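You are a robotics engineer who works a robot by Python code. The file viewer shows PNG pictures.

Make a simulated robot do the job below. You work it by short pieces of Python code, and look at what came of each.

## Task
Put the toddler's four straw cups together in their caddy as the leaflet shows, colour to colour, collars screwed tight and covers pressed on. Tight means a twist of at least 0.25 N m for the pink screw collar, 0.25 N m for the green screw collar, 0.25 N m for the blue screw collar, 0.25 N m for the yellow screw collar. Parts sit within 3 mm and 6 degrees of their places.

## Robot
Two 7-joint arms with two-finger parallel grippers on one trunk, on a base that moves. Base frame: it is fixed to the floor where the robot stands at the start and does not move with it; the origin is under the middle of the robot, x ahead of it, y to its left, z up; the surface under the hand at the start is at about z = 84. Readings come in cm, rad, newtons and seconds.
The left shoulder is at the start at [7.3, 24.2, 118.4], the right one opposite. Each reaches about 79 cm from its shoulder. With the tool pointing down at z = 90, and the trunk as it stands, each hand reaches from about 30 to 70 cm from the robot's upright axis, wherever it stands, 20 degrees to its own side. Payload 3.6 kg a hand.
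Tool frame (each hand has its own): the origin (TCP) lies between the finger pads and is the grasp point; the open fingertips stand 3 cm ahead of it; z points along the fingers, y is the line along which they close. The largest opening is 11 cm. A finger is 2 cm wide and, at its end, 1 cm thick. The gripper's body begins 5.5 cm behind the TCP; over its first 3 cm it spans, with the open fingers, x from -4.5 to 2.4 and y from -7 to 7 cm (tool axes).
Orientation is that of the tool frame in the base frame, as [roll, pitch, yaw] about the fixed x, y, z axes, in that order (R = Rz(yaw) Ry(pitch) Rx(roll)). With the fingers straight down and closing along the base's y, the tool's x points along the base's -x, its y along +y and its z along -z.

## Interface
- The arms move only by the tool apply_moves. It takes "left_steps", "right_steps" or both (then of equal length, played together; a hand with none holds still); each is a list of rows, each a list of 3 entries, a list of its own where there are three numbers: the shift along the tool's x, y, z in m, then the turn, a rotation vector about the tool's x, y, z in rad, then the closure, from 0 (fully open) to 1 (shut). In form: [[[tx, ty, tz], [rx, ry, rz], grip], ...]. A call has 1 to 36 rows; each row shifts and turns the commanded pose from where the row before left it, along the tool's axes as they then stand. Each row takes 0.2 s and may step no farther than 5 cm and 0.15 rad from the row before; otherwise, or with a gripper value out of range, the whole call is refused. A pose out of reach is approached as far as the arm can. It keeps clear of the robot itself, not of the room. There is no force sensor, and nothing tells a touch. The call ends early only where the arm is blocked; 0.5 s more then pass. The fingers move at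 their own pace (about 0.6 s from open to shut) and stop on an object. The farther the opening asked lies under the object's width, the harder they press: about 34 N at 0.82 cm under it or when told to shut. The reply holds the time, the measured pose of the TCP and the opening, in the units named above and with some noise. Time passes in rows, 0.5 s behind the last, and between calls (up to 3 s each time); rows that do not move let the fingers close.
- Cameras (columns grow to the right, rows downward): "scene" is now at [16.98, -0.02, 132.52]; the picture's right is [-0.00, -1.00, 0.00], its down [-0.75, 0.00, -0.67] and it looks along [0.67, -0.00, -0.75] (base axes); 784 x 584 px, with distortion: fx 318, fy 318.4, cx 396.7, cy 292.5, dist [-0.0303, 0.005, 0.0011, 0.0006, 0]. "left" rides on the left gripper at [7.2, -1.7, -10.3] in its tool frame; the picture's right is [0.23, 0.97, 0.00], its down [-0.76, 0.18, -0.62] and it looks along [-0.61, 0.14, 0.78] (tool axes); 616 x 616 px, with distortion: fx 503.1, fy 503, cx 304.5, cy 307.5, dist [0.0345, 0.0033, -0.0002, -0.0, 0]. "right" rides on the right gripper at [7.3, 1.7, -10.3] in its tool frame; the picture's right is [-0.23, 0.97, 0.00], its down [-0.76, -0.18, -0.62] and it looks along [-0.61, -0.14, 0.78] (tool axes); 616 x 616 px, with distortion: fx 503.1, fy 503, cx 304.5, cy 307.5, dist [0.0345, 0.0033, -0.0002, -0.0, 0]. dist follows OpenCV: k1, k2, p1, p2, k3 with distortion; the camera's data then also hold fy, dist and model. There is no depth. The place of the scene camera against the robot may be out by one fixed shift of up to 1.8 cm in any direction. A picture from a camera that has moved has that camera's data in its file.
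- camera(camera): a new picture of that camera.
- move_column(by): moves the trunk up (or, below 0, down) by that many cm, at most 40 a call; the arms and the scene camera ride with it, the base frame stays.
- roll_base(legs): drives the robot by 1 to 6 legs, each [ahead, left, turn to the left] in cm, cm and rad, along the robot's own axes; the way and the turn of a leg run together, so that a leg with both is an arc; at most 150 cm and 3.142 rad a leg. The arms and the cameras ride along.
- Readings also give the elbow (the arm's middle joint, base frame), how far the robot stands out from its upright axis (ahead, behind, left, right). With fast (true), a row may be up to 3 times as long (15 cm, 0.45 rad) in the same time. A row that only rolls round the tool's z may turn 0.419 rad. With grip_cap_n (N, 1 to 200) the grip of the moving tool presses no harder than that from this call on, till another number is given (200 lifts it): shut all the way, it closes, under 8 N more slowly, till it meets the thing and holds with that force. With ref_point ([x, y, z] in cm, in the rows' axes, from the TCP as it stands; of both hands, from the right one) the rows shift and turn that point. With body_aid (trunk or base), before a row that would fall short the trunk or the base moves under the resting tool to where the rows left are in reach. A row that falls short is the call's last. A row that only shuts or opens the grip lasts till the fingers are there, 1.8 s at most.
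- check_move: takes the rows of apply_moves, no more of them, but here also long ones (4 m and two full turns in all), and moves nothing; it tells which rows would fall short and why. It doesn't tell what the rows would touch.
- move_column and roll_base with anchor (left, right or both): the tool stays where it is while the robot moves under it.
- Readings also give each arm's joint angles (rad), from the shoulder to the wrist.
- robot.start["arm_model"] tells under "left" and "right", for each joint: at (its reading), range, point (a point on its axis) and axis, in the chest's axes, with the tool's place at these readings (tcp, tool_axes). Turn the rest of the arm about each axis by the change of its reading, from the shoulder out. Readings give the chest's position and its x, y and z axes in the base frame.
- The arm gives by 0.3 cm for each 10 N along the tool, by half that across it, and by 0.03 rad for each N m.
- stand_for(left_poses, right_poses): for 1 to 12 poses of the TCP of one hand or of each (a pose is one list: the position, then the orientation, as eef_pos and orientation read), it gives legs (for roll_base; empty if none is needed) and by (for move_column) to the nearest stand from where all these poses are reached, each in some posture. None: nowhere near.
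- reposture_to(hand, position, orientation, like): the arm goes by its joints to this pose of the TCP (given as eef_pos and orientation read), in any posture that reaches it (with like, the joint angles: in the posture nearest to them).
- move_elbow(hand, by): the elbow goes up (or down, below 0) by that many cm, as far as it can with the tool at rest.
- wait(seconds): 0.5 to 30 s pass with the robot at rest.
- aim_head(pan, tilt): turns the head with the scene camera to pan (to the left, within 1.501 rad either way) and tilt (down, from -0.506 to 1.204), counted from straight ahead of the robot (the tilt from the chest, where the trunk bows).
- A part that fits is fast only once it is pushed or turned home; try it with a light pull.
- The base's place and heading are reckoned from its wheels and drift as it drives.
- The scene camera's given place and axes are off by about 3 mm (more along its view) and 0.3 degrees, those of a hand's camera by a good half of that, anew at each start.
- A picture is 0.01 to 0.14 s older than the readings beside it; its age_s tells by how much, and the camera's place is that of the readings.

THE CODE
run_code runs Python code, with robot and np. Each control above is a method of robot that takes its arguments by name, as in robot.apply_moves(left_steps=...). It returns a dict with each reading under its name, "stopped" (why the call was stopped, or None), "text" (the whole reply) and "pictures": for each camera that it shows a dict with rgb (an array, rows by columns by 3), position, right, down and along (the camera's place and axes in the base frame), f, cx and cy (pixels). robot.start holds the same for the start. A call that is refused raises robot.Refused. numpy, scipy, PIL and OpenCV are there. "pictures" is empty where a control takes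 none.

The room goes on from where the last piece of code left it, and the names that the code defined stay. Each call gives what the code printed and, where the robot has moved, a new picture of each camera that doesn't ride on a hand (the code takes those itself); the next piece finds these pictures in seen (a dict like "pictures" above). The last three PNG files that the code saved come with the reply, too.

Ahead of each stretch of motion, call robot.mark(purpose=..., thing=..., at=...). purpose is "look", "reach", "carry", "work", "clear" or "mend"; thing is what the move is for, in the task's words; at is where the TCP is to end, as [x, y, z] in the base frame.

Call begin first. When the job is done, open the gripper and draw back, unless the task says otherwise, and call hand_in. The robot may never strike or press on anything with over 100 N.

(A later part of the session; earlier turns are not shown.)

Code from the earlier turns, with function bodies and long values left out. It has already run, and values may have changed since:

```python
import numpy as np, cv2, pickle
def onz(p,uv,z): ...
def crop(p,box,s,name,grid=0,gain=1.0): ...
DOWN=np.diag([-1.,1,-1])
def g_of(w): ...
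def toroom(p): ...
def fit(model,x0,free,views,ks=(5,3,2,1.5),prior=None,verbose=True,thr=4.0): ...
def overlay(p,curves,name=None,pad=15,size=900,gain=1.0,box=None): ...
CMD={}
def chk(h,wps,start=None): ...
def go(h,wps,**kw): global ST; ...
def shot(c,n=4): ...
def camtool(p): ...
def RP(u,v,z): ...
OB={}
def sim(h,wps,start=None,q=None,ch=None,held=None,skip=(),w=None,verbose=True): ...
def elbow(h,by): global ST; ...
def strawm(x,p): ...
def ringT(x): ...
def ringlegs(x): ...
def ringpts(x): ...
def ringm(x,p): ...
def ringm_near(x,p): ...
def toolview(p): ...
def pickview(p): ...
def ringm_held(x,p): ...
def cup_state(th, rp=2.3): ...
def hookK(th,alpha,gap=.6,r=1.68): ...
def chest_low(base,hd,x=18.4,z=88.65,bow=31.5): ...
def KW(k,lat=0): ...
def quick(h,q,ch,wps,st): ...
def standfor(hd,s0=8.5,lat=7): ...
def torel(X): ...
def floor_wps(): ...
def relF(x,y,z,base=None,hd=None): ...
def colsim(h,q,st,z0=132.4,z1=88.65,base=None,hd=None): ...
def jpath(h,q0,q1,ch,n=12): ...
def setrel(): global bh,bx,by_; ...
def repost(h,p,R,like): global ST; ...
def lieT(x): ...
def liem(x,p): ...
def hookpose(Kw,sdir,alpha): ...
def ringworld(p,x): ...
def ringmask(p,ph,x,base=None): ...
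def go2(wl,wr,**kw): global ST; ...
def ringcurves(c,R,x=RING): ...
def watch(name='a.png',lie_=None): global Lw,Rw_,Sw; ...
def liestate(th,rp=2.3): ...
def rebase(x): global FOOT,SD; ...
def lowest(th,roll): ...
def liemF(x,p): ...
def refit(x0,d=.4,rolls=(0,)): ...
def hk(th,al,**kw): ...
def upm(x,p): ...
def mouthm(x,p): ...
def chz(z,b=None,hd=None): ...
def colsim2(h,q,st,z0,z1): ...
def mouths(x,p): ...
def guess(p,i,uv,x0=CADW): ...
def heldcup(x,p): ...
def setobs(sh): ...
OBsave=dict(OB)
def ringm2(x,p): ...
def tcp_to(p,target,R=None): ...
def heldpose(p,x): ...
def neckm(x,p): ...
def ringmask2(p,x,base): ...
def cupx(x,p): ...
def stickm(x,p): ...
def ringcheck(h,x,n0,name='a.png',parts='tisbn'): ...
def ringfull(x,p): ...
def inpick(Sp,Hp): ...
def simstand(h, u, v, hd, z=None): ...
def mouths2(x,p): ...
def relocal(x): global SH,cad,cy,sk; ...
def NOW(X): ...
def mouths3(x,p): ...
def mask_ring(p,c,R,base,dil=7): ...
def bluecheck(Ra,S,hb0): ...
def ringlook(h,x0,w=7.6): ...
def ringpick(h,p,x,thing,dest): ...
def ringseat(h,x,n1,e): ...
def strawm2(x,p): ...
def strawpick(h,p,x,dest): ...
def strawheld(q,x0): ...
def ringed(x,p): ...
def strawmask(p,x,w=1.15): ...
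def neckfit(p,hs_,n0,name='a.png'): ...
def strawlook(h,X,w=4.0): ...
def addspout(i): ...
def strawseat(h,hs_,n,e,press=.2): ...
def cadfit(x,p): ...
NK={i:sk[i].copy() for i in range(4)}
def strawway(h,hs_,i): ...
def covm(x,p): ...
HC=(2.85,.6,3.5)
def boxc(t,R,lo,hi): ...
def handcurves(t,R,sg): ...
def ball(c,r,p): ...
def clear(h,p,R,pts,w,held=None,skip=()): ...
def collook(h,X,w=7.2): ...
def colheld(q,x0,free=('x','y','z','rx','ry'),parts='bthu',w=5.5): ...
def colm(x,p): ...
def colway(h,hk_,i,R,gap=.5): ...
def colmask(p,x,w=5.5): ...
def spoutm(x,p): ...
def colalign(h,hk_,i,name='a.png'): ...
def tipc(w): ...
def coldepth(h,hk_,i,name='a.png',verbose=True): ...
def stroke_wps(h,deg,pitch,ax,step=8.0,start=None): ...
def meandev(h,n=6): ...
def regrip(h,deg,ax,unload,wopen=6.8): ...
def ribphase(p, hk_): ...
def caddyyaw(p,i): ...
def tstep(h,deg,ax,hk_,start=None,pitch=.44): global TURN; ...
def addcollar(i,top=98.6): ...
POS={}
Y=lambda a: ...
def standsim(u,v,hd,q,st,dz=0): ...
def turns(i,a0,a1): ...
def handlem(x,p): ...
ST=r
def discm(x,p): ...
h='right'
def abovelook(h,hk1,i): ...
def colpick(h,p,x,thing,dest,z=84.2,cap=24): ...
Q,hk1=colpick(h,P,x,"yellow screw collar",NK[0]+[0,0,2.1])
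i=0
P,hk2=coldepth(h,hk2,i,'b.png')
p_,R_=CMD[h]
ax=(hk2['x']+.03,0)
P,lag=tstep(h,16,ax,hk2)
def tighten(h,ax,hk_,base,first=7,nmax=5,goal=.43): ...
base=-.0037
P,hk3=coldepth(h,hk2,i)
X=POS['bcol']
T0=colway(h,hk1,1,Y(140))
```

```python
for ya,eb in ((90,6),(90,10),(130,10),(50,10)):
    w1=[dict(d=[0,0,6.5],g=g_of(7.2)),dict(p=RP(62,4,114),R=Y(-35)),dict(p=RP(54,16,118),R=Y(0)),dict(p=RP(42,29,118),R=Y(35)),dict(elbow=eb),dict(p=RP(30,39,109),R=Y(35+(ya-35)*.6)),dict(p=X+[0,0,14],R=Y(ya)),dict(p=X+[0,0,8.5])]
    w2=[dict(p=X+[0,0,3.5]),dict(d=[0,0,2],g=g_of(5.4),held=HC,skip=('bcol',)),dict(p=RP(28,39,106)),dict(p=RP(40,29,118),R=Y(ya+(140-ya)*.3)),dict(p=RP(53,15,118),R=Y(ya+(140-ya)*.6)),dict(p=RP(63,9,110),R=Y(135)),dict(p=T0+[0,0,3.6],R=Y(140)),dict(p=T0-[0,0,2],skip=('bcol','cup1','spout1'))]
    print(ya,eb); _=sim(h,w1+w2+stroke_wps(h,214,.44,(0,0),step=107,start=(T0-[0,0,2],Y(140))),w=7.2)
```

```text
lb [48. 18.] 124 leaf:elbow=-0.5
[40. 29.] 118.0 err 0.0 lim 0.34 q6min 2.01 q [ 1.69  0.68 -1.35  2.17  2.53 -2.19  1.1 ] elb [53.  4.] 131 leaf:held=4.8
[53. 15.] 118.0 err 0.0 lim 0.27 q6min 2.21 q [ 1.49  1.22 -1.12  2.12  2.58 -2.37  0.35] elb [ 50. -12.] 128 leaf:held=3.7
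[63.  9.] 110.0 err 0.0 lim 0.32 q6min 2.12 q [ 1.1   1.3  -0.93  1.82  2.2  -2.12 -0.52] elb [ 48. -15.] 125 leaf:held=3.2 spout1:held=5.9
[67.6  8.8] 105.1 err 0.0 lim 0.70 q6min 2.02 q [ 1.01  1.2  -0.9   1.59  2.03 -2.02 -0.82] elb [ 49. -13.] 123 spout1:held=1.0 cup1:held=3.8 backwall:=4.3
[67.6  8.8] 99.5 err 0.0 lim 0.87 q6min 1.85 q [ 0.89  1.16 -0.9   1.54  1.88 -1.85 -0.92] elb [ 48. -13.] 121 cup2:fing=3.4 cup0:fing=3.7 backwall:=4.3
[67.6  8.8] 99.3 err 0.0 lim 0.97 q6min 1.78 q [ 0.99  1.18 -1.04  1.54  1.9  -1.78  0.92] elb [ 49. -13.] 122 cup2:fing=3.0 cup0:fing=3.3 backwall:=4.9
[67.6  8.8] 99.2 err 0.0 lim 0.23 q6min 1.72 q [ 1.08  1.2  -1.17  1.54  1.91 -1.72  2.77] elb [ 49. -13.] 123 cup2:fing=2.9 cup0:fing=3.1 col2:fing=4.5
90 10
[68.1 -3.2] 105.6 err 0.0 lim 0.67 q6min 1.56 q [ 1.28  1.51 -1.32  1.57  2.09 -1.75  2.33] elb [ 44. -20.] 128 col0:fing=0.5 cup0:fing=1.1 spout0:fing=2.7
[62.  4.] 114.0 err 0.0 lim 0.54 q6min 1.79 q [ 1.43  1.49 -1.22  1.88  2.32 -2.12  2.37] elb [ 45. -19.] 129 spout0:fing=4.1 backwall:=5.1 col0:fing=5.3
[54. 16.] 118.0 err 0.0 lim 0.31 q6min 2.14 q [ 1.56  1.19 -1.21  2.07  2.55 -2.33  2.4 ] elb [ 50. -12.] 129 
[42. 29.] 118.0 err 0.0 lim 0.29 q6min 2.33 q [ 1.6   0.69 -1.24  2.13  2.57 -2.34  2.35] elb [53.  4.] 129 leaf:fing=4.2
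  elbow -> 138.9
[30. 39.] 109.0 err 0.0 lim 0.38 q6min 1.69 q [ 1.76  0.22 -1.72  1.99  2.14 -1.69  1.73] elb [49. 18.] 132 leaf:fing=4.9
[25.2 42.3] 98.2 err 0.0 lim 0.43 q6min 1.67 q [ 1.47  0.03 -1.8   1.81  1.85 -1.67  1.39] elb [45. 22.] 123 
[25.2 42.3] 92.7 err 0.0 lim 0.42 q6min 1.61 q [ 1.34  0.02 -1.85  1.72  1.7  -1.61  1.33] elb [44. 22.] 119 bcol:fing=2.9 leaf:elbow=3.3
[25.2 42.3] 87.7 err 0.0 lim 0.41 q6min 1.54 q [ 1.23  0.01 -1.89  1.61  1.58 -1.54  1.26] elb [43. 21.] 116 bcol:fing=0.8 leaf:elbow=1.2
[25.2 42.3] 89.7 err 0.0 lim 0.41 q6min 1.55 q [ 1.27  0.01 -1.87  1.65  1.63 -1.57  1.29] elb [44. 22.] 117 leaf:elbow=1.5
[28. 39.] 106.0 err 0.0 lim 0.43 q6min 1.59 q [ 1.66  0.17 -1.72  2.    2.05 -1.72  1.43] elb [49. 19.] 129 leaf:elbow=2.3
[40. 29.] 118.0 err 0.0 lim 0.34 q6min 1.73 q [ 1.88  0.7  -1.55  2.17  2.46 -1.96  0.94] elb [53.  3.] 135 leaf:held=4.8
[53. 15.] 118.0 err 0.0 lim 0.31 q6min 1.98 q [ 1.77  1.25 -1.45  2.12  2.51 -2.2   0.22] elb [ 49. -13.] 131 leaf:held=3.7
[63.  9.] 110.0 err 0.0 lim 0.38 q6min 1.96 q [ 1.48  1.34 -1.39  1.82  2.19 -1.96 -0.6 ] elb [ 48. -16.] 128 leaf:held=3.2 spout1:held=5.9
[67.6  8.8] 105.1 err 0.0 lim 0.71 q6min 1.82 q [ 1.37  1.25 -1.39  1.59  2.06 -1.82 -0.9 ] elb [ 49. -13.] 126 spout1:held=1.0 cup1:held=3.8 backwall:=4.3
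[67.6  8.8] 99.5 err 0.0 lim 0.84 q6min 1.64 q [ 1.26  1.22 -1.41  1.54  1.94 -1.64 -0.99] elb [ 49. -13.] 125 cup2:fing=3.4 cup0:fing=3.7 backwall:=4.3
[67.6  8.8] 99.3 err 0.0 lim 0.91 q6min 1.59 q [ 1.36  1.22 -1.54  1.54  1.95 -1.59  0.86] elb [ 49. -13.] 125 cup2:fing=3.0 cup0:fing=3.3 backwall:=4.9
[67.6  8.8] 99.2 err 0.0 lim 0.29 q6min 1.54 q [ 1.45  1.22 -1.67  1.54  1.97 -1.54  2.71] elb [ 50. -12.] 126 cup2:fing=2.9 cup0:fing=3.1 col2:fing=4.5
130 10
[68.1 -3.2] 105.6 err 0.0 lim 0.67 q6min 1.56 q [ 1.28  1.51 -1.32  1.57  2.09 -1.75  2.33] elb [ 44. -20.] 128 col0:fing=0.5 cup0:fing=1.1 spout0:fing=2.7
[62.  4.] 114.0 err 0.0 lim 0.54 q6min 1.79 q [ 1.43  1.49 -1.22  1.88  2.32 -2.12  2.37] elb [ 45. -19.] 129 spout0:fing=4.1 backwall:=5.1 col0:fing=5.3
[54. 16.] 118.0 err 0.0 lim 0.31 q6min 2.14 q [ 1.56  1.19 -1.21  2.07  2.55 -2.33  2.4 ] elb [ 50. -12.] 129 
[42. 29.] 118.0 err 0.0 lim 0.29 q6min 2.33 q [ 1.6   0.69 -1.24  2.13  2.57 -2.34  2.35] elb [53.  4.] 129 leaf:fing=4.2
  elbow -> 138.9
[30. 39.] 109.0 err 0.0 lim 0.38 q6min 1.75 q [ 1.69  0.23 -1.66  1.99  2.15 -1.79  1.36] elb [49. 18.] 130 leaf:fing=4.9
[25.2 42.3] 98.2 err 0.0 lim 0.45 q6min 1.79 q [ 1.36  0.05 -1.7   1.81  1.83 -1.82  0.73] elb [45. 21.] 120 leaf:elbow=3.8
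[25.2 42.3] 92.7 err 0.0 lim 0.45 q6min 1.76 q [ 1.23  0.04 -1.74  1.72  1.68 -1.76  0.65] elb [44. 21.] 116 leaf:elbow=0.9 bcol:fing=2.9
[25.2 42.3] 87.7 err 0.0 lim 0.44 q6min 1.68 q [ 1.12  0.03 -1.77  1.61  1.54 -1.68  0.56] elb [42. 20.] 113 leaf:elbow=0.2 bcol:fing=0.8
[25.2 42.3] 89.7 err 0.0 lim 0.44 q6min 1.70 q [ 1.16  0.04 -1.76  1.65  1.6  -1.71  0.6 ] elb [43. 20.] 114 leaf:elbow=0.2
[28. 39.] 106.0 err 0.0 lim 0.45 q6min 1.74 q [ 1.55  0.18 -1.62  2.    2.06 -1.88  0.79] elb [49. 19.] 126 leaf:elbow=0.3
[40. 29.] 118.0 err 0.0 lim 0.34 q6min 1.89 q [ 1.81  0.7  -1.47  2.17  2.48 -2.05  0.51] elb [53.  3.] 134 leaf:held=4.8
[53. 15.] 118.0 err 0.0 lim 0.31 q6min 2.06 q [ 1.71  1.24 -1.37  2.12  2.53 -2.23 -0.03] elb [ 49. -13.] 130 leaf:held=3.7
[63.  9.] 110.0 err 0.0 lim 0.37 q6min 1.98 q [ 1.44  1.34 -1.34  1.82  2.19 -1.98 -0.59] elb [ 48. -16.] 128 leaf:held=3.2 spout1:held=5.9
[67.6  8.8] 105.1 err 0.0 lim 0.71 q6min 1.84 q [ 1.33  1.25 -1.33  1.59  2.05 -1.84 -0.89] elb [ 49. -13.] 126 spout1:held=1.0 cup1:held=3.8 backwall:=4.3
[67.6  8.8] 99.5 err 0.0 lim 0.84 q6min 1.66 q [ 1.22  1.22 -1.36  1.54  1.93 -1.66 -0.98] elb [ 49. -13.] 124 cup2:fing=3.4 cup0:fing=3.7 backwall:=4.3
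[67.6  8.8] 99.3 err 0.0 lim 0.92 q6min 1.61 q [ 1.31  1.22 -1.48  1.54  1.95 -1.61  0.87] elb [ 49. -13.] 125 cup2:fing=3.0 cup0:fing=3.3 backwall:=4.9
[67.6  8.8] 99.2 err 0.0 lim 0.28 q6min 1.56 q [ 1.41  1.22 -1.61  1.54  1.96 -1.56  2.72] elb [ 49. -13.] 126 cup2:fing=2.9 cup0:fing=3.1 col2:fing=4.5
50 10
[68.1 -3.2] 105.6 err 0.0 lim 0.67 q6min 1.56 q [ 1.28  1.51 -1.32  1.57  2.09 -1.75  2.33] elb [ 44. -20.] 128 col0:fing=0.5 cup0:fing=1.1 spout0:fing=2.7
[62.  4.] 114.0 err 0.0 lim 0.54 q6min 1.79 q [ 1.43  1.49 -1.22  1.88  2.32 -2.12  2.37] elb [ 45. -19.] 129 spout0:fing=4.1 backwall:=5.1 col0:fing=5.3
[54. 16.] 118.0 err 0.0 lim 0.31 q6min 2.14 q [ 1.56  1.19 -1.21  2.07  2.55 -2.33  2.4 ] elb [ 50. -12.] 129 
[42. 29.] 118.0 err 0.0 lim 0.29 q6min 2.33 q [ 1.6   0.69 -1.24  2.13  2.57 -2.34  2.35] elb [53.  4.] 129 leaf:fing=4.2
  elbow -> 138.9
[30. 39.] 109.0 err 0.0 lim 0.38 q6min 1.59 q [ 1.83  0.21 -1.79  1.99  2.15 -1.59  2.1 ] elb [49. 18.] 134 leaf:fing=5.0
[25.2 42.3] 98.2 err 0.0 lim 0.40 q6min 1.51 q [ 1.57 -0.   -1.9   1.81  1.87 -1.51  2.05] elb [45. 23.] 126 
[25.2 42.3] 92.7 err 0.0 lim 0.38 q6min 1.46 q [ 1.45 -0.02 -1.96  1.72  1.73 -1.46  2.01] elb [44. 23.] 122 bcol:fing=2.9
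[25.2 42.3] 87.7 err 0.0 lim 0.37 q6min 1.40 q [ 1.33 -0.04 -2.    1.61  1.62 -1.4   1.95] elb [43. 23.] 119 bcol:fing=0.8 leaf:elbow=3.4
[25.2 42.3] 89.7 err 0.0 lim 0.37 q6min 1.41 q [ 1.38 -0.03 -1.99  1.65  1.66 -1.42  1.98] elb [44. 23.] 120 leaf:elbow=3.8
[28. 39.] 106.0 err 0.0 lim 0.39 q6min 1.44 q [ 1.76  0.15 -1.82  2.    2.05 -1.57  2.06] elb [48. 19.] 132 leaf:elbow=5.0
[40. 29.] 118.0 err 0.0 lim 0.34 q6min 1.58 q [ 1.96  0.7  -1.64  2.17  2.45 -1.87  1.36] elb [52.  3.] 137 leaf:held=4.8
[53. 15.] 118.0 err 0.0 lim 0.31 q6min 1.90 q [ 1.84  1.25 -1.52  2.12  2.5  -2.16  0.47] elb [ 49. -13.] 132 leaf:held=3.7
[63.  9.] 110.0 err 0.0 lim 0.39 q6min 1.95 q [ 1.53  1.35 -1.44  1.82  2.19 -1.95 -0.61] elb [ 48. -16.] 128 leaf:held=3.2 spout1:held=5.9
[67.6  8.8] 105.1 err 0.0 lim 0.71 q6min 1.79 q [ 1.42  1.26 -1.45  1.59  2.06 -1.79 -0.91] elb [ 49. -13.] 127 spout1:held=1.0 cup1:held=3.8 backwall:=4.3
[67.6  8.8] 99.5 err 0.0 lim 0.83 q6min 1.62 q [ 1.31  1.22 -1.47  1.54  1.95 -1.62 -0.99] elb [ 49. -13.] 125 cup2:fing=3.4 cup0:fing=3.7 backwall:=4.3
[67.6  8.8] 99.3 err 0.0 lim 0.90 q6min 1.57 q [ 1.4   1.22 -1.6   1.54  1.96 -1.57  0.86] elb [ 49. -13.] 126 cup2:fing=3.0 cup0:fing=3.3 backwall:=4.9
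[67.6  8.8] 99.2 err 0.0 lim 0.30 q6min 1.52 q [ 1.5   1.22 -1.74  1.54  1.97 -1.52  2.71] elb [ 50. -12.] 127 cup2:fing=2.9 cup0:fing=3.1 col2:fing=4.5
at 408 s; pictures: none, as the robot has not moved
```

```python
robot.mark(purpose="clear",thing="yellow screw collar",at=[float(v) for v in CMD[h][0]+[0,0,6.7]])
go(h,[dict(d=[0,0,.2],g=g_of(7.2),g0=g_of(7.2),n=2),dict(d=[0,0,6.5],n=3)],grip_cap_n=24)
robot.mark(purpose="reach",thing="blue screw collar",at=[float(v) for v in X+[0,0,3.5]])
go(h,[dict(p=RP(62,4,114),R=Y(-40)),dict(p=RP(54,16,118.5),R=Y(-12)),dict(p=RP(42,29,118.5),R=Y(12))])
elbow(h,11)
S=shot('scene'); crop(S,(260,250,560,440),5,'a.png',20,1.2)
ya=30
w1=[dict(p=RP(30,39,109),R=Y(24)),dict(p=X+[0,0,14],R=Y(ya)),dict(p=X+[0,0,8.5])]
w2=[dict(p=X+[0,0,3.5]),dict(d=[0,0,2],g=g_of(5.4),held=HC,skip=('bcol',)),dict(p=RP(28,39,106)),dict(p=RP(40,29,119),R=Y(45)),dict(p=RP(54,14,118.5),R=Y(90)),dict(p=RP(63.5,8.8,110),R=Y(125)),dict(p=T0+[0,0,3.6],R=Y(140))]
_=sim(h,w1+w2,w=7.2)
```

```text
t 409.5 stopped None chest [10.18, 18.78, 129.16]
  right [65.99, -17.28, 105.93] dev [0.054 0.128 0.107] [-0.002  0.001 -0.006] w 7.19 q [1.265, 1.513, -1.302, 1.58, 2.093, -1.763, 2.344] elb [ 44. -19.] 127.8
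t 412.7 stopped None chest [10.21, 18.85, 129.06]
  right [47.15, 19.63, 118.44] dev [ 0.004  0.078 -0.06 ] [-0.002  0.001 -0.005] w 7.19 q [1.733, 0.71, -1.375, 2.124, 2.532, -2.183, 2.648] elb [53.  3.] 131.47
t 413.9 stopped None chest [10.2, 18.82, 129.04]
  right [47.1, 19.76, 118.53] dev [-0.046  0.208  0.03 ] [-0.002 -0.001 -0.005] w 7.19 q [2.243, 0.67, -1.96, 2.124, 2.454, -1.611, 2.238] elb [50.  2.] 142.91
[30. 39.] 109.0 err 0.0 lim 0.38 q6min 1.39 q [ 1.98  0.17 -1.92  2.    2.17 -1.39  2.35] elb [47. 18.] 138 
[25.2 42.3] 98.2 err 0.0 lim 0.34 q6min 1.30 q [ 1.73 -0.06 -2.03  1.81  1.91 -1.3   2.34] elb [44. 25.] 130 
[25.2 42.3] 92.7 err 0.0 lim 0.31 q6min 1.24 q [ 1.6  -0.09 -2.1   1.72  1.78 -1.24  2.32] elb [43. 25.] 126 bcol:fing=2.9
[25.2 42.3] 87.7 err 0.0 lim 0.29 q6min 1.19 q [ 1.48 -0.11 -2.16  1.61  1.68 -1.19  2.29] elb [43. 25.] 122 bcol:fing=0.8 leaf:fing=5.4
[25.2 42.3] 89.7 err 0.0 lim 0.29 q6min 1.21 q [ 1.53 -0.1  -2.14  1.66  1.72 -1.22  2.3 ] elb [43. 25.] 124 leaf:held=5.7
[28. 39.] 106.0 err 0.0 lim 0.31 q6min 1.23 q [ 1.92  0.11 -1.95  2.    2.08 -1.35  2.32] elb [47. 20.] 137 leaf:held=5.3
[40. 29.] 119.0 err 0.0 lim 0.34 q6min 1.37 q [ 2.18  0.67 -1.84  2.17  2.47 -1.69  1.78] elb [51.  2.] 142 leaf:held=5.2
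[54. 14.] 118.5 err 0.0 lim 0.31 q6min 1.72 q [ 2.05  1.27 -1.75  2.1   2.5  -2.1   0.62] elb [ 48. -14.] 133 leaf:held=4.2
[63.5  8.8] 110.0 err 0.0 lim 0.40 q6min 1.88 q [ 1.75  1.34 -1.69  1.8   2.19 -1.88 -0.48] elb [ 48. -16.] 130 leaf:held=4.1 spout1:held=5.9
[67.6  8.8] 105.1 err 0.0 lim 0.70 q6min 1.71 q [ 1.61  1.26 -1.69  1.59  2.08 -1.71 -0.94] elb [ 49. -13.] 128 spout1:held=1.0 cup1:held=3.8 backwall:=4.3
at 414 s; pictures: scene, a.png
```

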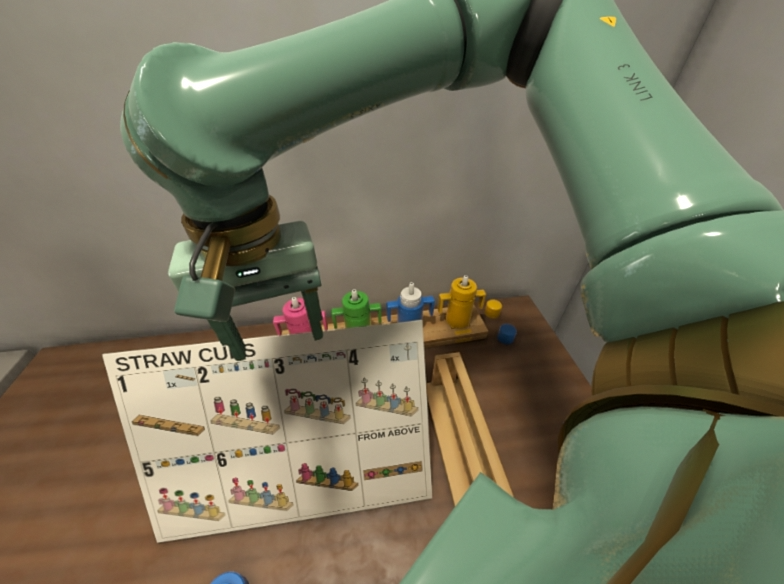

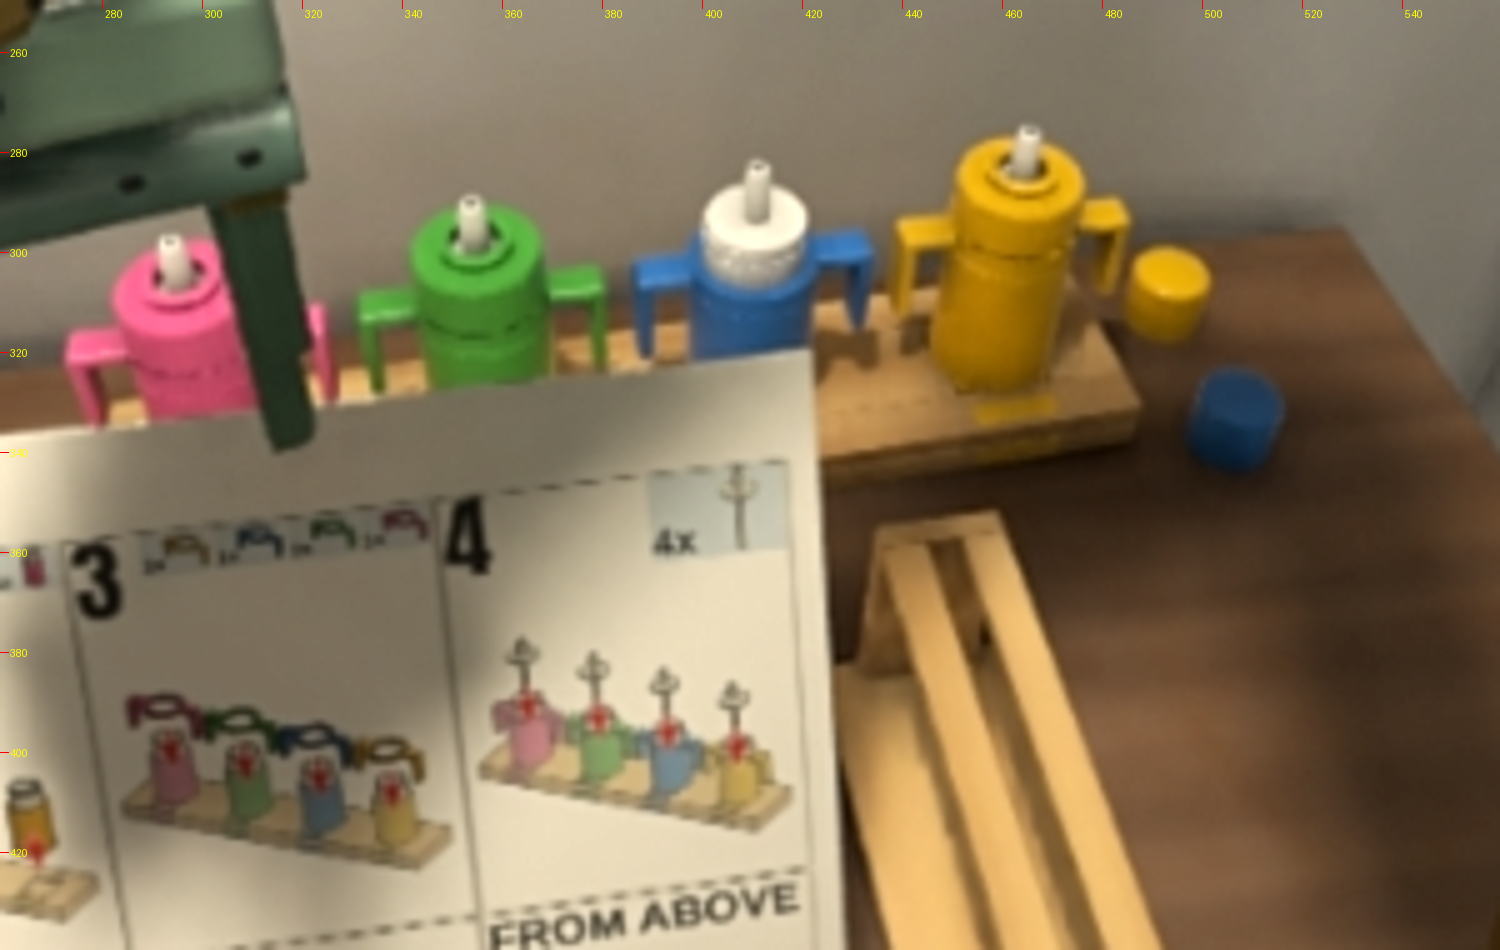

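```python
r=chk(h,w1+[dict(p=X+[0,0,3.5])])
if 'short' not in r['text'] or 'no row' in r['text'].lower():
    go(h,w1); P,x=collook(h,X)
    _=sim(h,[dict(p=np.array([x['x'],x['y'],87.6]))]+w2[1:],w=7.2)
```

```text
13 rows: every row is in reach
t 416.5 stopped None chest [10.25, 18.84, 129.04]
  right [33.62, 36.25, 92.67] dev [ 0.115  0.2   -0.03 ] [-0.001 -0.008 -0.012] w 7.19 q [1.621, -0.108, -2.122, 1.716, 1.792, -1.22, 2.33] elb [43. 25.] 126.91
x=33.678(±0.02) y=35.736(±0.01) z=83.701(±0.04) | n=46 med=0.62 in=0.72
in tool [ 0.282 -0.377  8.906]
[25.4 42. ] 87.6 err 0.0 lim 0.28 q6min 1.16 q [ 1.5  -0.12 -2.18  1.62  1.68 -1.16  2.28] elb [43. 25.] 123 bcol:fing=0.5 leaf:fing=5.1
[25.4 42. ] 89.6 err 0.0 lim 0.29 q6min 1.17 q [ 1.55 -0.11 -2.16  1.67  1.72 -1.18  2.3 ] elb [43. 25.] 124 leaf:held=5.5
[28. 39.] 106.0 err 0.0 lim 0.31 q6min 1.19 q [ 1.94  0.1  -1.97  2.    2.08 -1.32  2.31] elb [47. 20.] 137 leaf:held=5.1
[40. 29.] 119.0 err 0.0 lim 0.34 q6min 1.34 q [ 2.2   0.67 -1.87  2.17  2.47 -1.66  1.76] elb [51.  2.] 142 leaf:held=5.2
[54. 14.] 118.5 err 0.0 lim 0.31 q6min 1.69 q [ 2.08  1.27 -1.78  2.1   2.5  -2.08  0.61] elb [ 48. -14.] 133 leaf:held=4.2
[63.5  8.8] 110.0 err 0.0 lim 0.40 q6min 1.87 q [ 1.78  1.34 -1.73  1.8   2.19 -1.87 -0.49] elb [ 48. -16.] 130 leaf:held=4.1 spout1:held=5.9
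[67.6  8.8] 105.1 err 0.0 lim 0.70 q6min 1.70 q [ 1.64  1.26 -1.72  1.59  2.09 -1.7  -0.95] elb [ 49. -13.] 128 spout1:held=1.0 cup1:held=3.8 backwall:=4.3
at 416 s; pictures: scene, b.png
```

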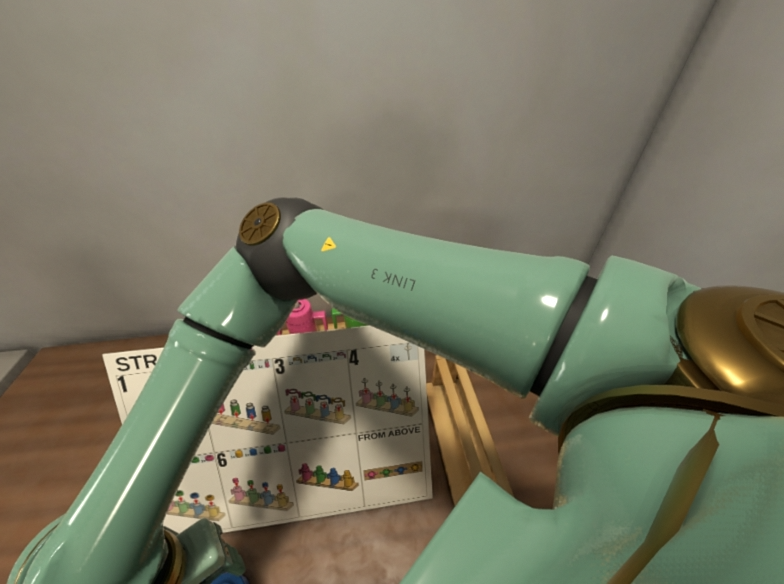

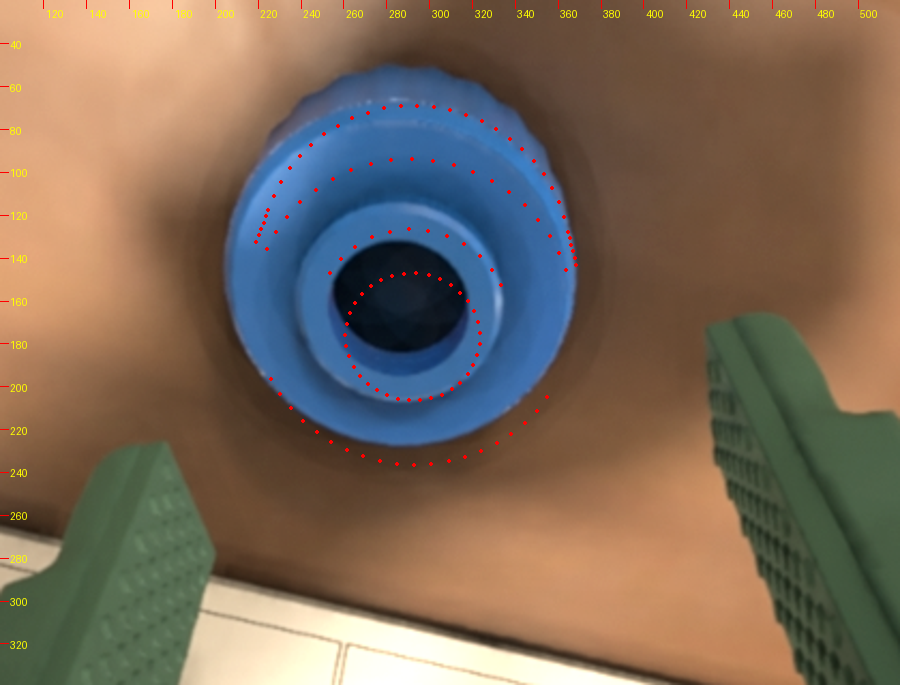

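```python
X=onz(P,(286,163),84.3+2.83); X[2]=84.2
P,x=collook(h,X)
t,Rt=camtool(P); F=Rt@DOWN.T; c=F.T@(np.array([x['x'],x['y'],x['z']])-t); print('ribs',ribphase(P,dict(x=c[0],y=c[1],z=c[2])))
```

```text
x=33.008(±0.01) y=35.500(±0.00) z=84.225(±0.02) | n=115 med=0.25 in=0.94
in tool [ 0.988 -0.405  8.375]
ribs (6.16, 0.6)
at 416 s; pictures: b.png
```

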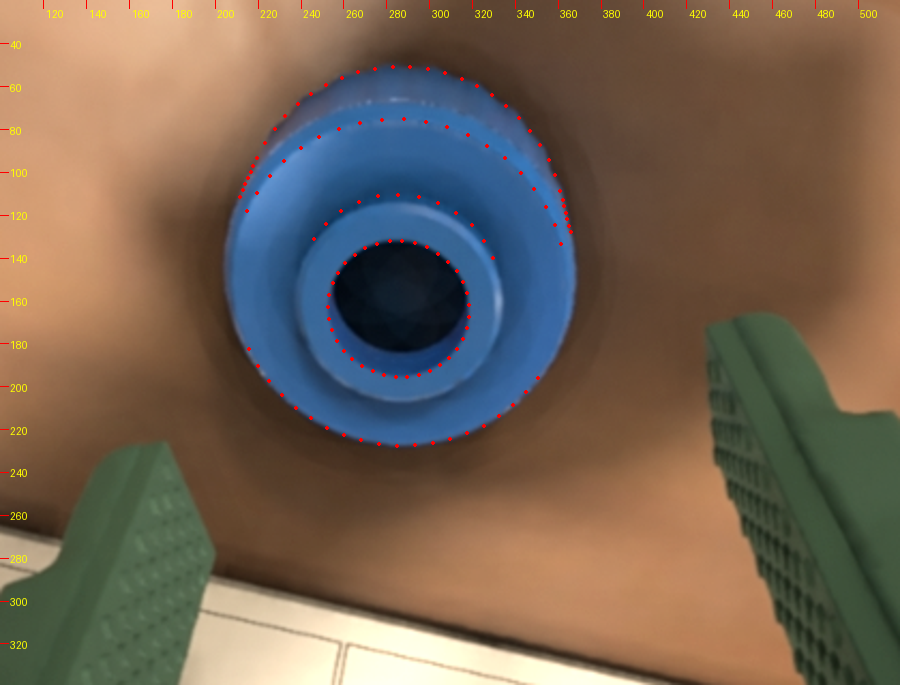

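```python
Q,hk1=colpick(h,P,x,"blue screw collar",NK[1]+[0,0,2.1],z=84.22)
for D in (OB,OBsave): D.pop('bcol',None)
```

```text
t 417.7 stopped None chest [10.33, 18.95, 129.08]
  right [33.06, 35.49, 87.86] dev [0.285 0.188 0.097] [-0.002 -0.001 -0.011] w 6.56 q [1.503, -0.12, -2.183, 1.648, 1.677, -1.162, 2.321] elb [43. 26.] 123.13
t 419.0 stopped None chest [10.33, 18.94, 129.08]
  right [33.07, 35.44, 87.81] dev [0.295 0.138 0.047] [-0.002 -0.001 -0.004] w 5.5 q [1.501, -0.119, -2.183, 1.648, 1.679, -1.162, 2.313] elb [43. 26.] 123.13
t 419.9 stopped None chest [10.33, 18.94, 129.08]
  right [32.95, 35.42, 89.87] dev [0.175 0.118 0.107] [-0.003  0.001 -0.004] w 5.5 q [1.552, -0.108, -2.161, 1.696, 1.717, -1.183, 2.33] elb [43. 25.] 124.62
x=0.056(±0.01) y=0.040(±0.01) z=-3.445(±0.02) rx=-0.364(±0.24) ry=-0.067(±0.16) | n=88 med=0.20 in=0.92
ribs (5.29, 4.5)
at 420 s; pictures: scene, a.png
```

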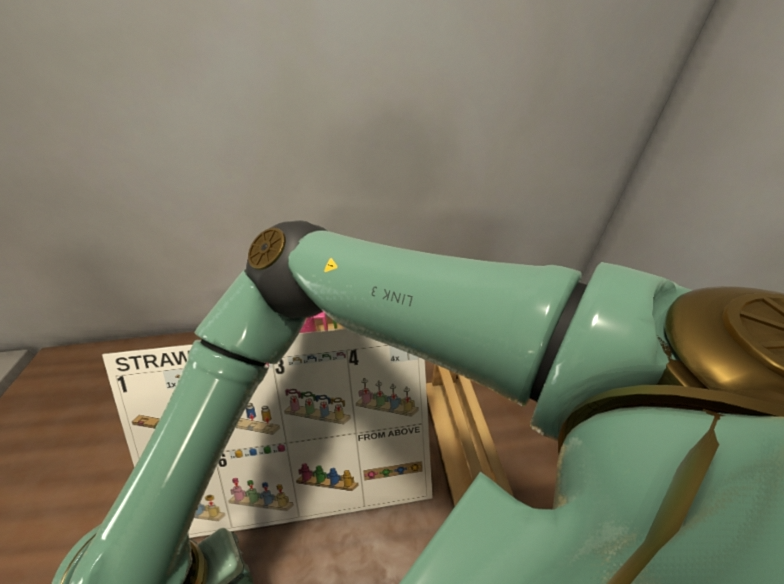

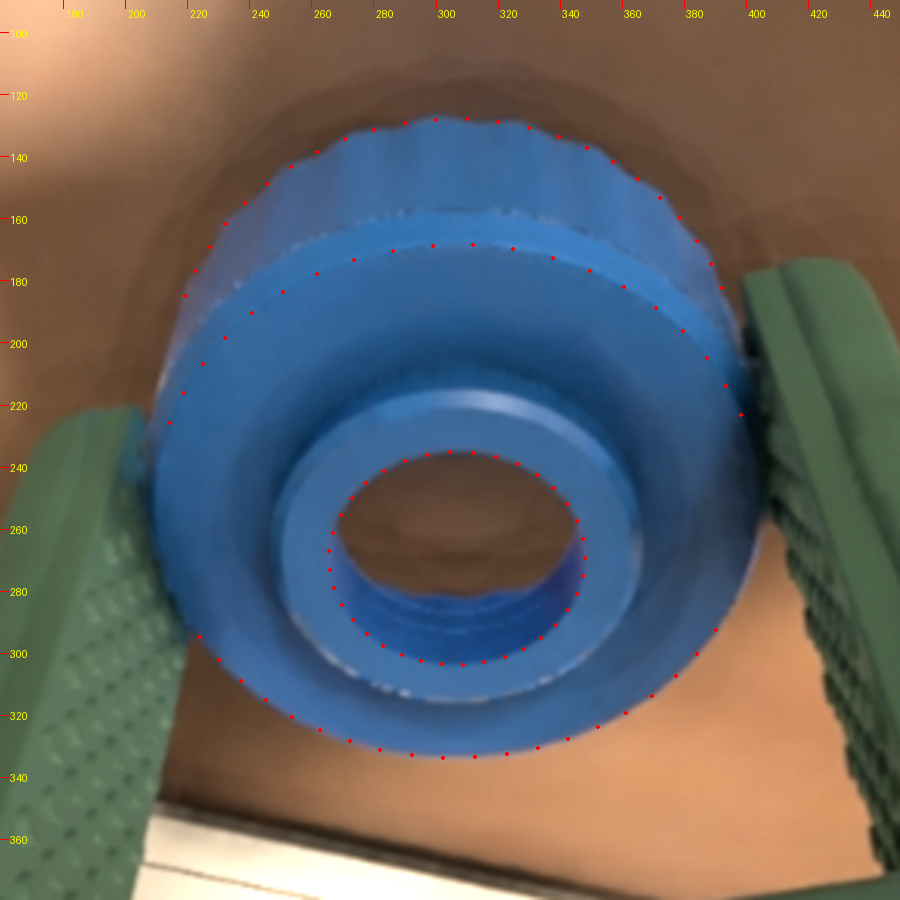

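```python
i=1; NK[1][:2]=[67.88,-5.62]
T0=colway(h,hk1,i,Y(140))
w2=[dict(d=[0,0,1.5],n=1),dict(p=RP(27.5,39,106),R=Y(36),v=3.2),dict(p=RP(40,29,119),R=Y(60),v=3.2),dict(p=RP(54,14,118.5),R=Y(100),v=3.2),dict(p=RP(63.5,8.8,110),R=Y(130),v=3.2),dict(p=T0+[0,0,3.6],R=Y(140),v=2.2)]
_=sim(h,w2,held=HC)
go(h,w2)
P,hk2,n1,c=abovelook(h,hk1,i); print('ribs',ribphase(P,hk2))
```

```text
[24.6 41.4] 91.3 err 0.0 lim 0.30 q6min 1.19 q [ 1.59 -0.1  -2.14  1.74  1.74 -1.19  2.35] elb [43. 25.] 126 
[27.5 39. ] 106.0 err 0.0 lim 0.32 q6min 1.20 q [ 1.93  0.09 -1.95  2.01  2.07 -1.34  2.23] elb [46. 21.] 137 
[40. 29.] 119.0 err 0.0 lim 0.33 q6min 1.35 q [ 2.16  0.68 -1.82  2.17  2.47 -1.71  1.53] elb [51.  2.] 141 leaf:held=5.2
[54. 14.] 118.5 err 0.0 lim 0.31 q6min 1.74 q [ 2.04  1.28 -1.74  2.1   2.5  -2.1   0.45] elb [ 48. -14.] 133 leaf:held=4.2
[63.5  8.8] 110.0 err 0.0 lim 0.40 q6min 1.88 q [ 1.75  1.35 -1.69  1.81  2.19 -1.88 -0.57] elb [ 48. -16.] 130 leaf:held=4.1 spout1:held=5.9
[67.6  8.7] 105.3 err 0.0 lim 0.70 q6min 1.72 q [ 1.62  1.26 -1.7   1.6   2.09 -1.72 -0.94] elb [ 49. -13.] 128 spout1:held=1.2 cup1:held=4.0 backwall:=4.2
t 426.1 stopped None chest [10.25, 18.89, 129.17]
  right [67.86, -5.82, 105.37] dev [-0.086 -0.181  0.112] [ 0.    -0.003 -0.007] w 5.5 q [1.573, 1.269, -1.634, 1.599, 2.077, -1.733, -0.929] elb [ 49. -14.] 128.16
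x=0.043(±0.01) y=0.051(±0.00) z=-3.397(±0.01) | n=90 med=0.24 in=0.87
x=67.927(±0.01) y=-5.761(±0.01) | n=36 med=0.26 in=0.92
fit-N [ 0.047 -0.141]
collar-N [-0.108 -0.145  4.352]
ribs (-1.08, 2.4)
at 426 s; pictures: scene, a.png
```

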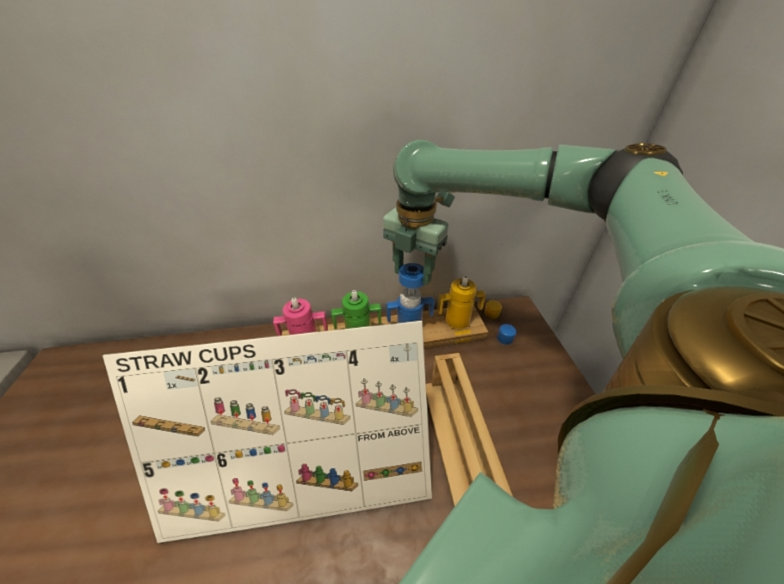

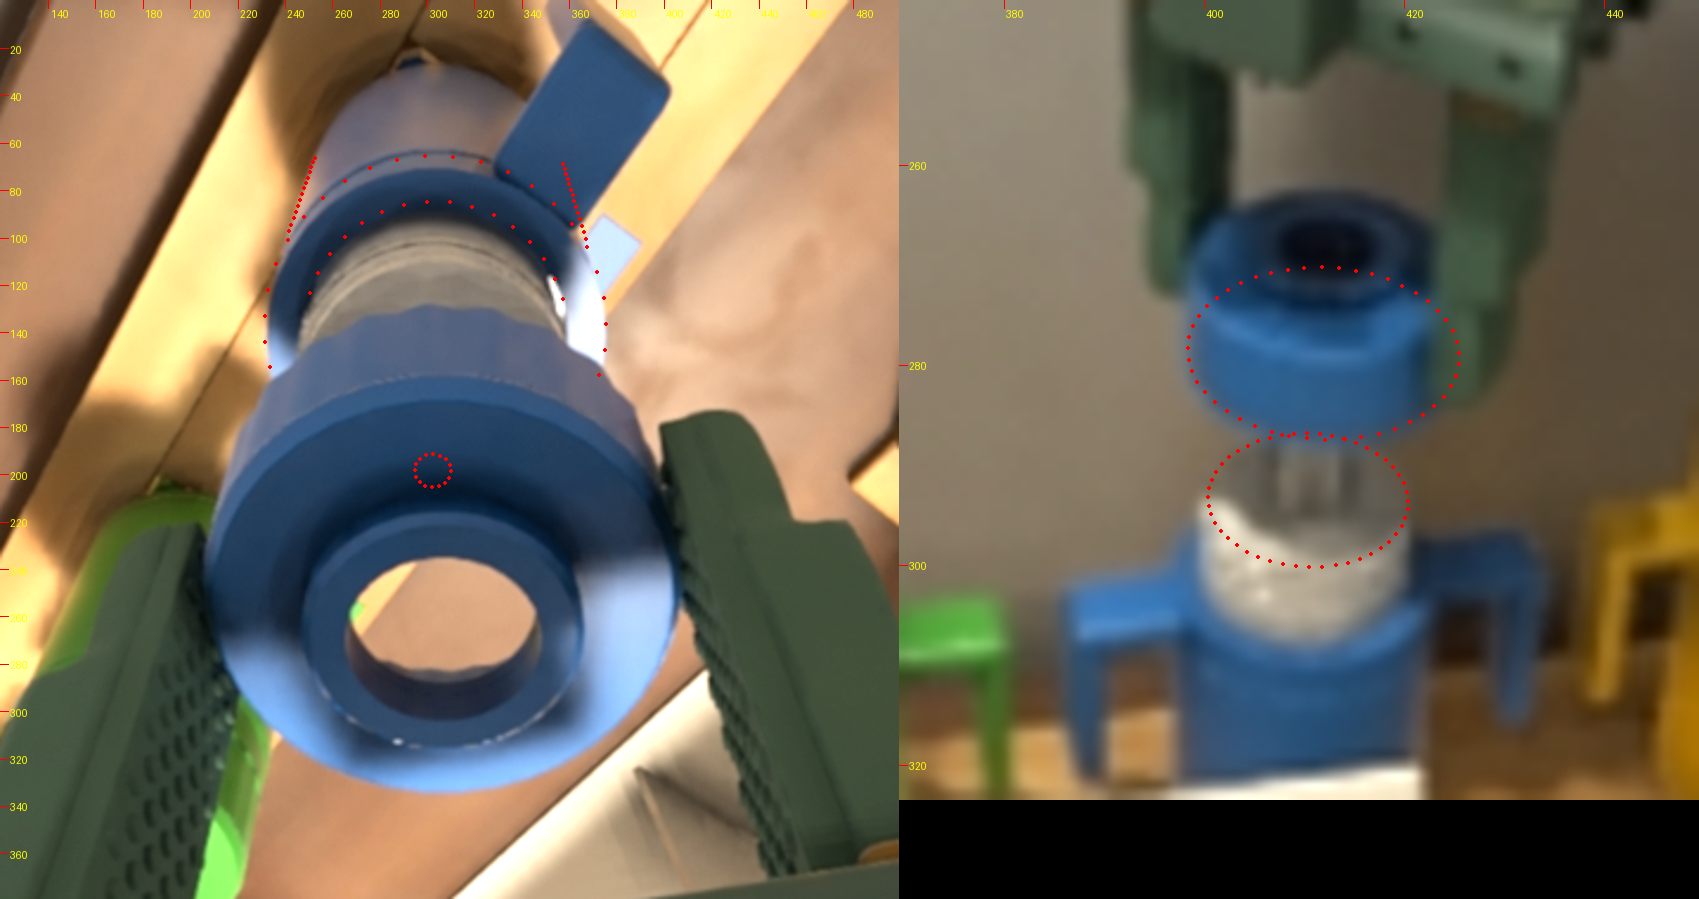

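```python
go(h,[dict(d=[.06,.15,-.9],n=1),dict(d=[0,0,-2.75],n=3)])
P,hk2,n1,s1,c=colalign(h,hk2,i); print('ribs',ribphase(P,hk2))
```

```text
t 427.2 stopped None chest [10.3, 18.89, 129.16]
  right [67.83, -5.51, 101.77] dev [-0.176 -0.021  0.162] [-0.001 -0.002 -0.009] w 5.5 q [1.489, 1.244, -1.641, 1.571, 2.004, -1.62, -0.974] elb [ 50. -13.] 126.92
x=0.044(±0.01) y=0.049(±0.00) z=-3.393(±0.01) | n=90 med=0.24 in=0.94
x=67.927(±0.01) y=-5.805(±0.01) | n=27 med=0.21 in=0.93
x=67.857(±0.02) y=-5.950(±0.01) | n=10 med=0.41 in=0.60
x=67.929(±0.01) y=-5.806(±0.02) z=97.534(±0.04) | n=36 med=0.28 in=0.83
 ring+body: disc top - collar bottom [ 0.082 -0.335 -0.608] tool [-0.316  0.14  -0.608]
 spout: disc top - collar bottom [ 0.013 -0.48  -0.608] tool [-0.389  0.283 -0.608]
 both: disc top - collar bottom [ 0.084 -0.336 -0.588] tool [-0.318  0.139 -0.588]
ribs (3.23, 0.5)
at 427 s; pictures: scene, a.png
```

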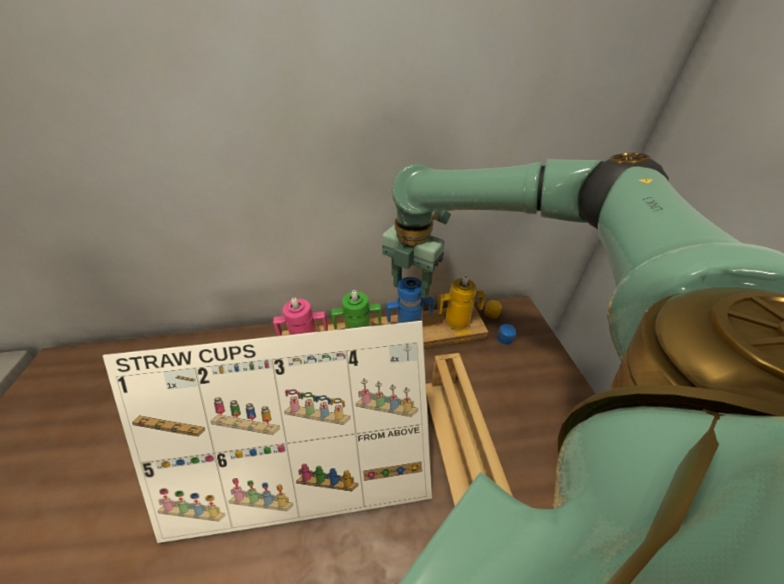

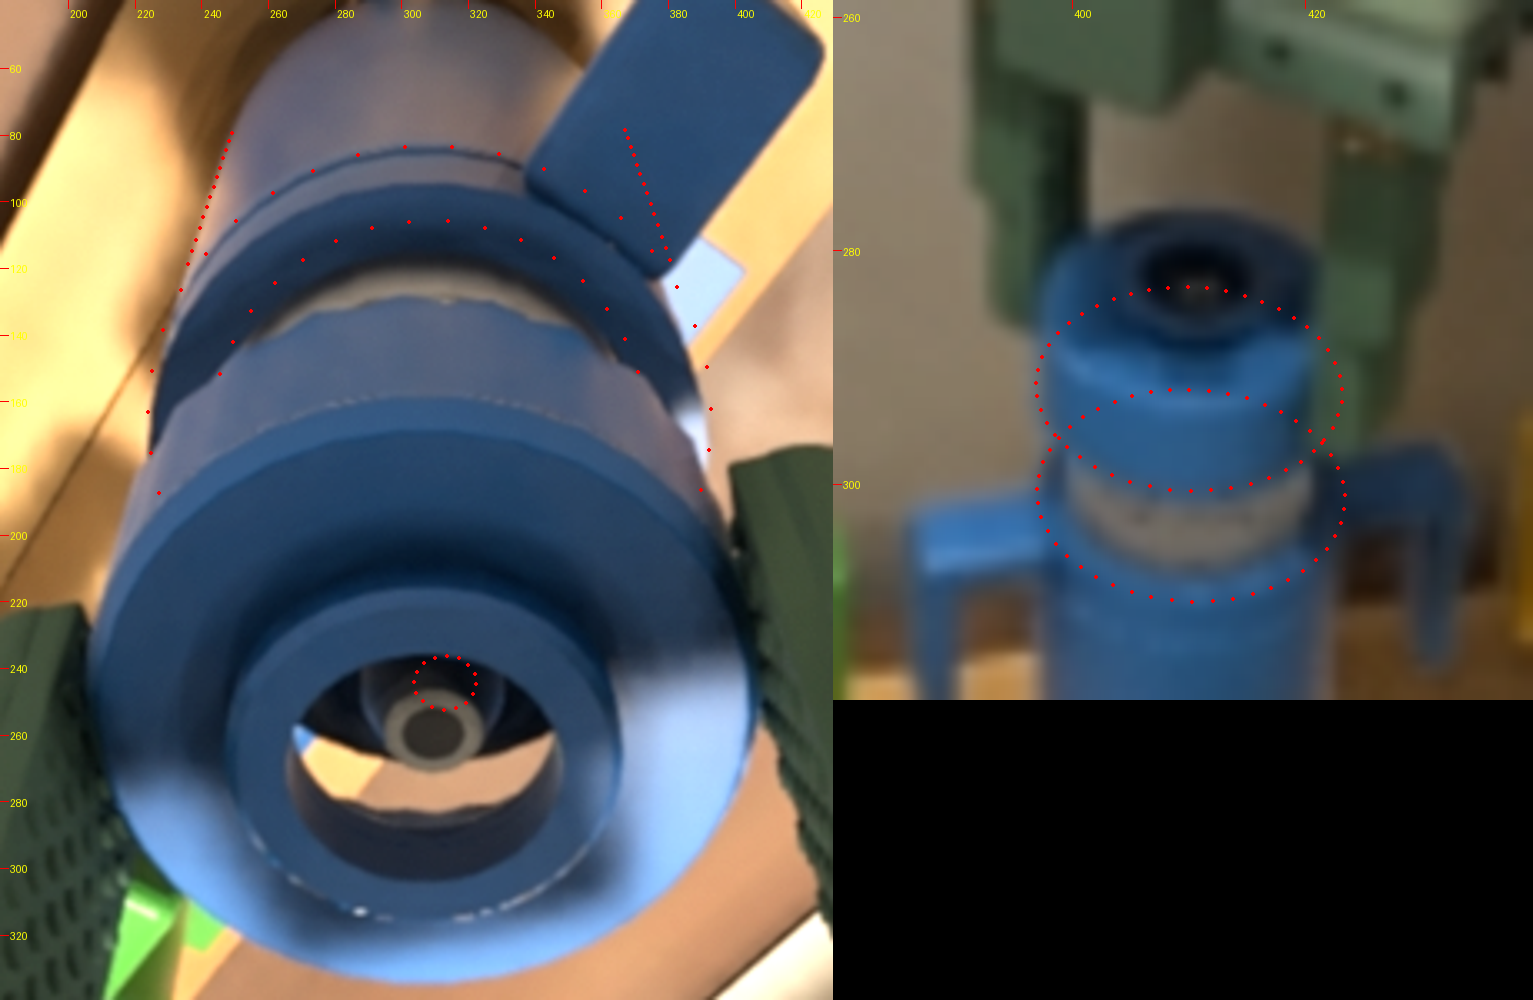

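```python
N=NK[i]; t,R=camtool(P); F=R@DOWN.T
Xs=onz(P,(309.3,259.3),N[2]+2.97); q=dict(P); q.pop('mask')
s1=fit(spoutm,dict(x=Xs[0],y=Xs[1],z=N[2]),['x','y'],[q],ks=(2,1.5))
n1=fit(ringed,dict(x=s1['x'],y=s1['y'],z=N[2]),['x','y'],[P],ks=(2.5,2,1.5))
for nm,n in (('ring+body',n1),('spout',s1)): e=np.array([n['x'],n['y'],n['z']+.2])-c; print(nm,e,'tool',F.T@e)
overlay(P,ringed(n1,P)+spoutm(s1,P),'a.png',size=900,box=(180,40,430,340),gain=1.3)
```

```text
x=67.742(±0.01) y=-5.470(±0.01) | n=16 med=0.07 in=1.00
x=67.815(±0.01) y=-5.516(±0.01) | n=31 med=0.55 in=0.74
ring+body [-0.03  -0.046 -0.608] tool [-0.018  0.053 -0.608]
spout [-0.102  0.    -0.608] tool [ 0.062  0.082 -0.608]
at 427 s; pictures: a.png
```

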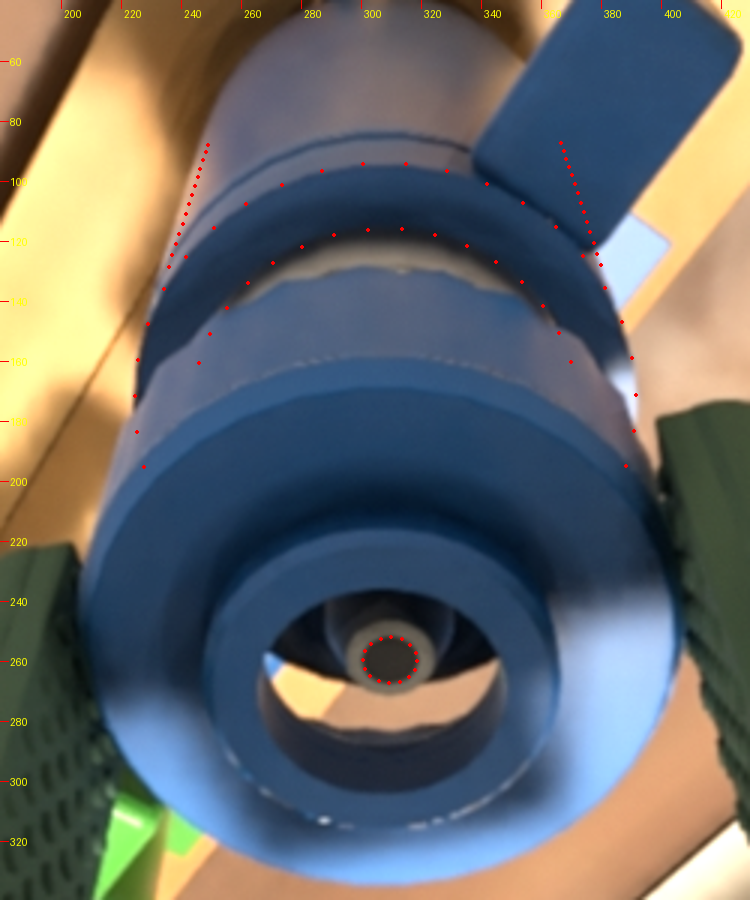

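```python
NK[1][:2]=[67.79,-5.5]
go(h,[dict(d=[-.05,-.03,-.35],n=1),dict(d=[0,0,-1.7],n=4)])
P,hk2=coldepth(h,hk2,i); print(meandev(h,3),ribphase(P,hk2))
```

```text
t 428.5 stopped None chest [10.18, 18.91, 129.09]
  right [67.91, -5.67, 100.02] dev [-0.046 -0.151  0.462] [-0.002 -0.002 -0.009] w 5.5 q [1.508, 1.232, -1.714, 1.553, 1.981, -1.548, -1.007] elb [ 49. -13.] 126.93
x=0.048(±0.01) y=0.052(±0.01) z=-3.397(±0.01) | n=56 med=0.25 in=0.89
 collar bottom is 1.37 below the disc top (if coaxial); sideways 0.08; by world height 1.10
(array([-0.053, -0.142,  0.448]), array([-0.002, -0.004, -0.008]), array([0., 0., 0.])) (5.6, 9.3)
at 429 s; pictures: scene, a.png
```

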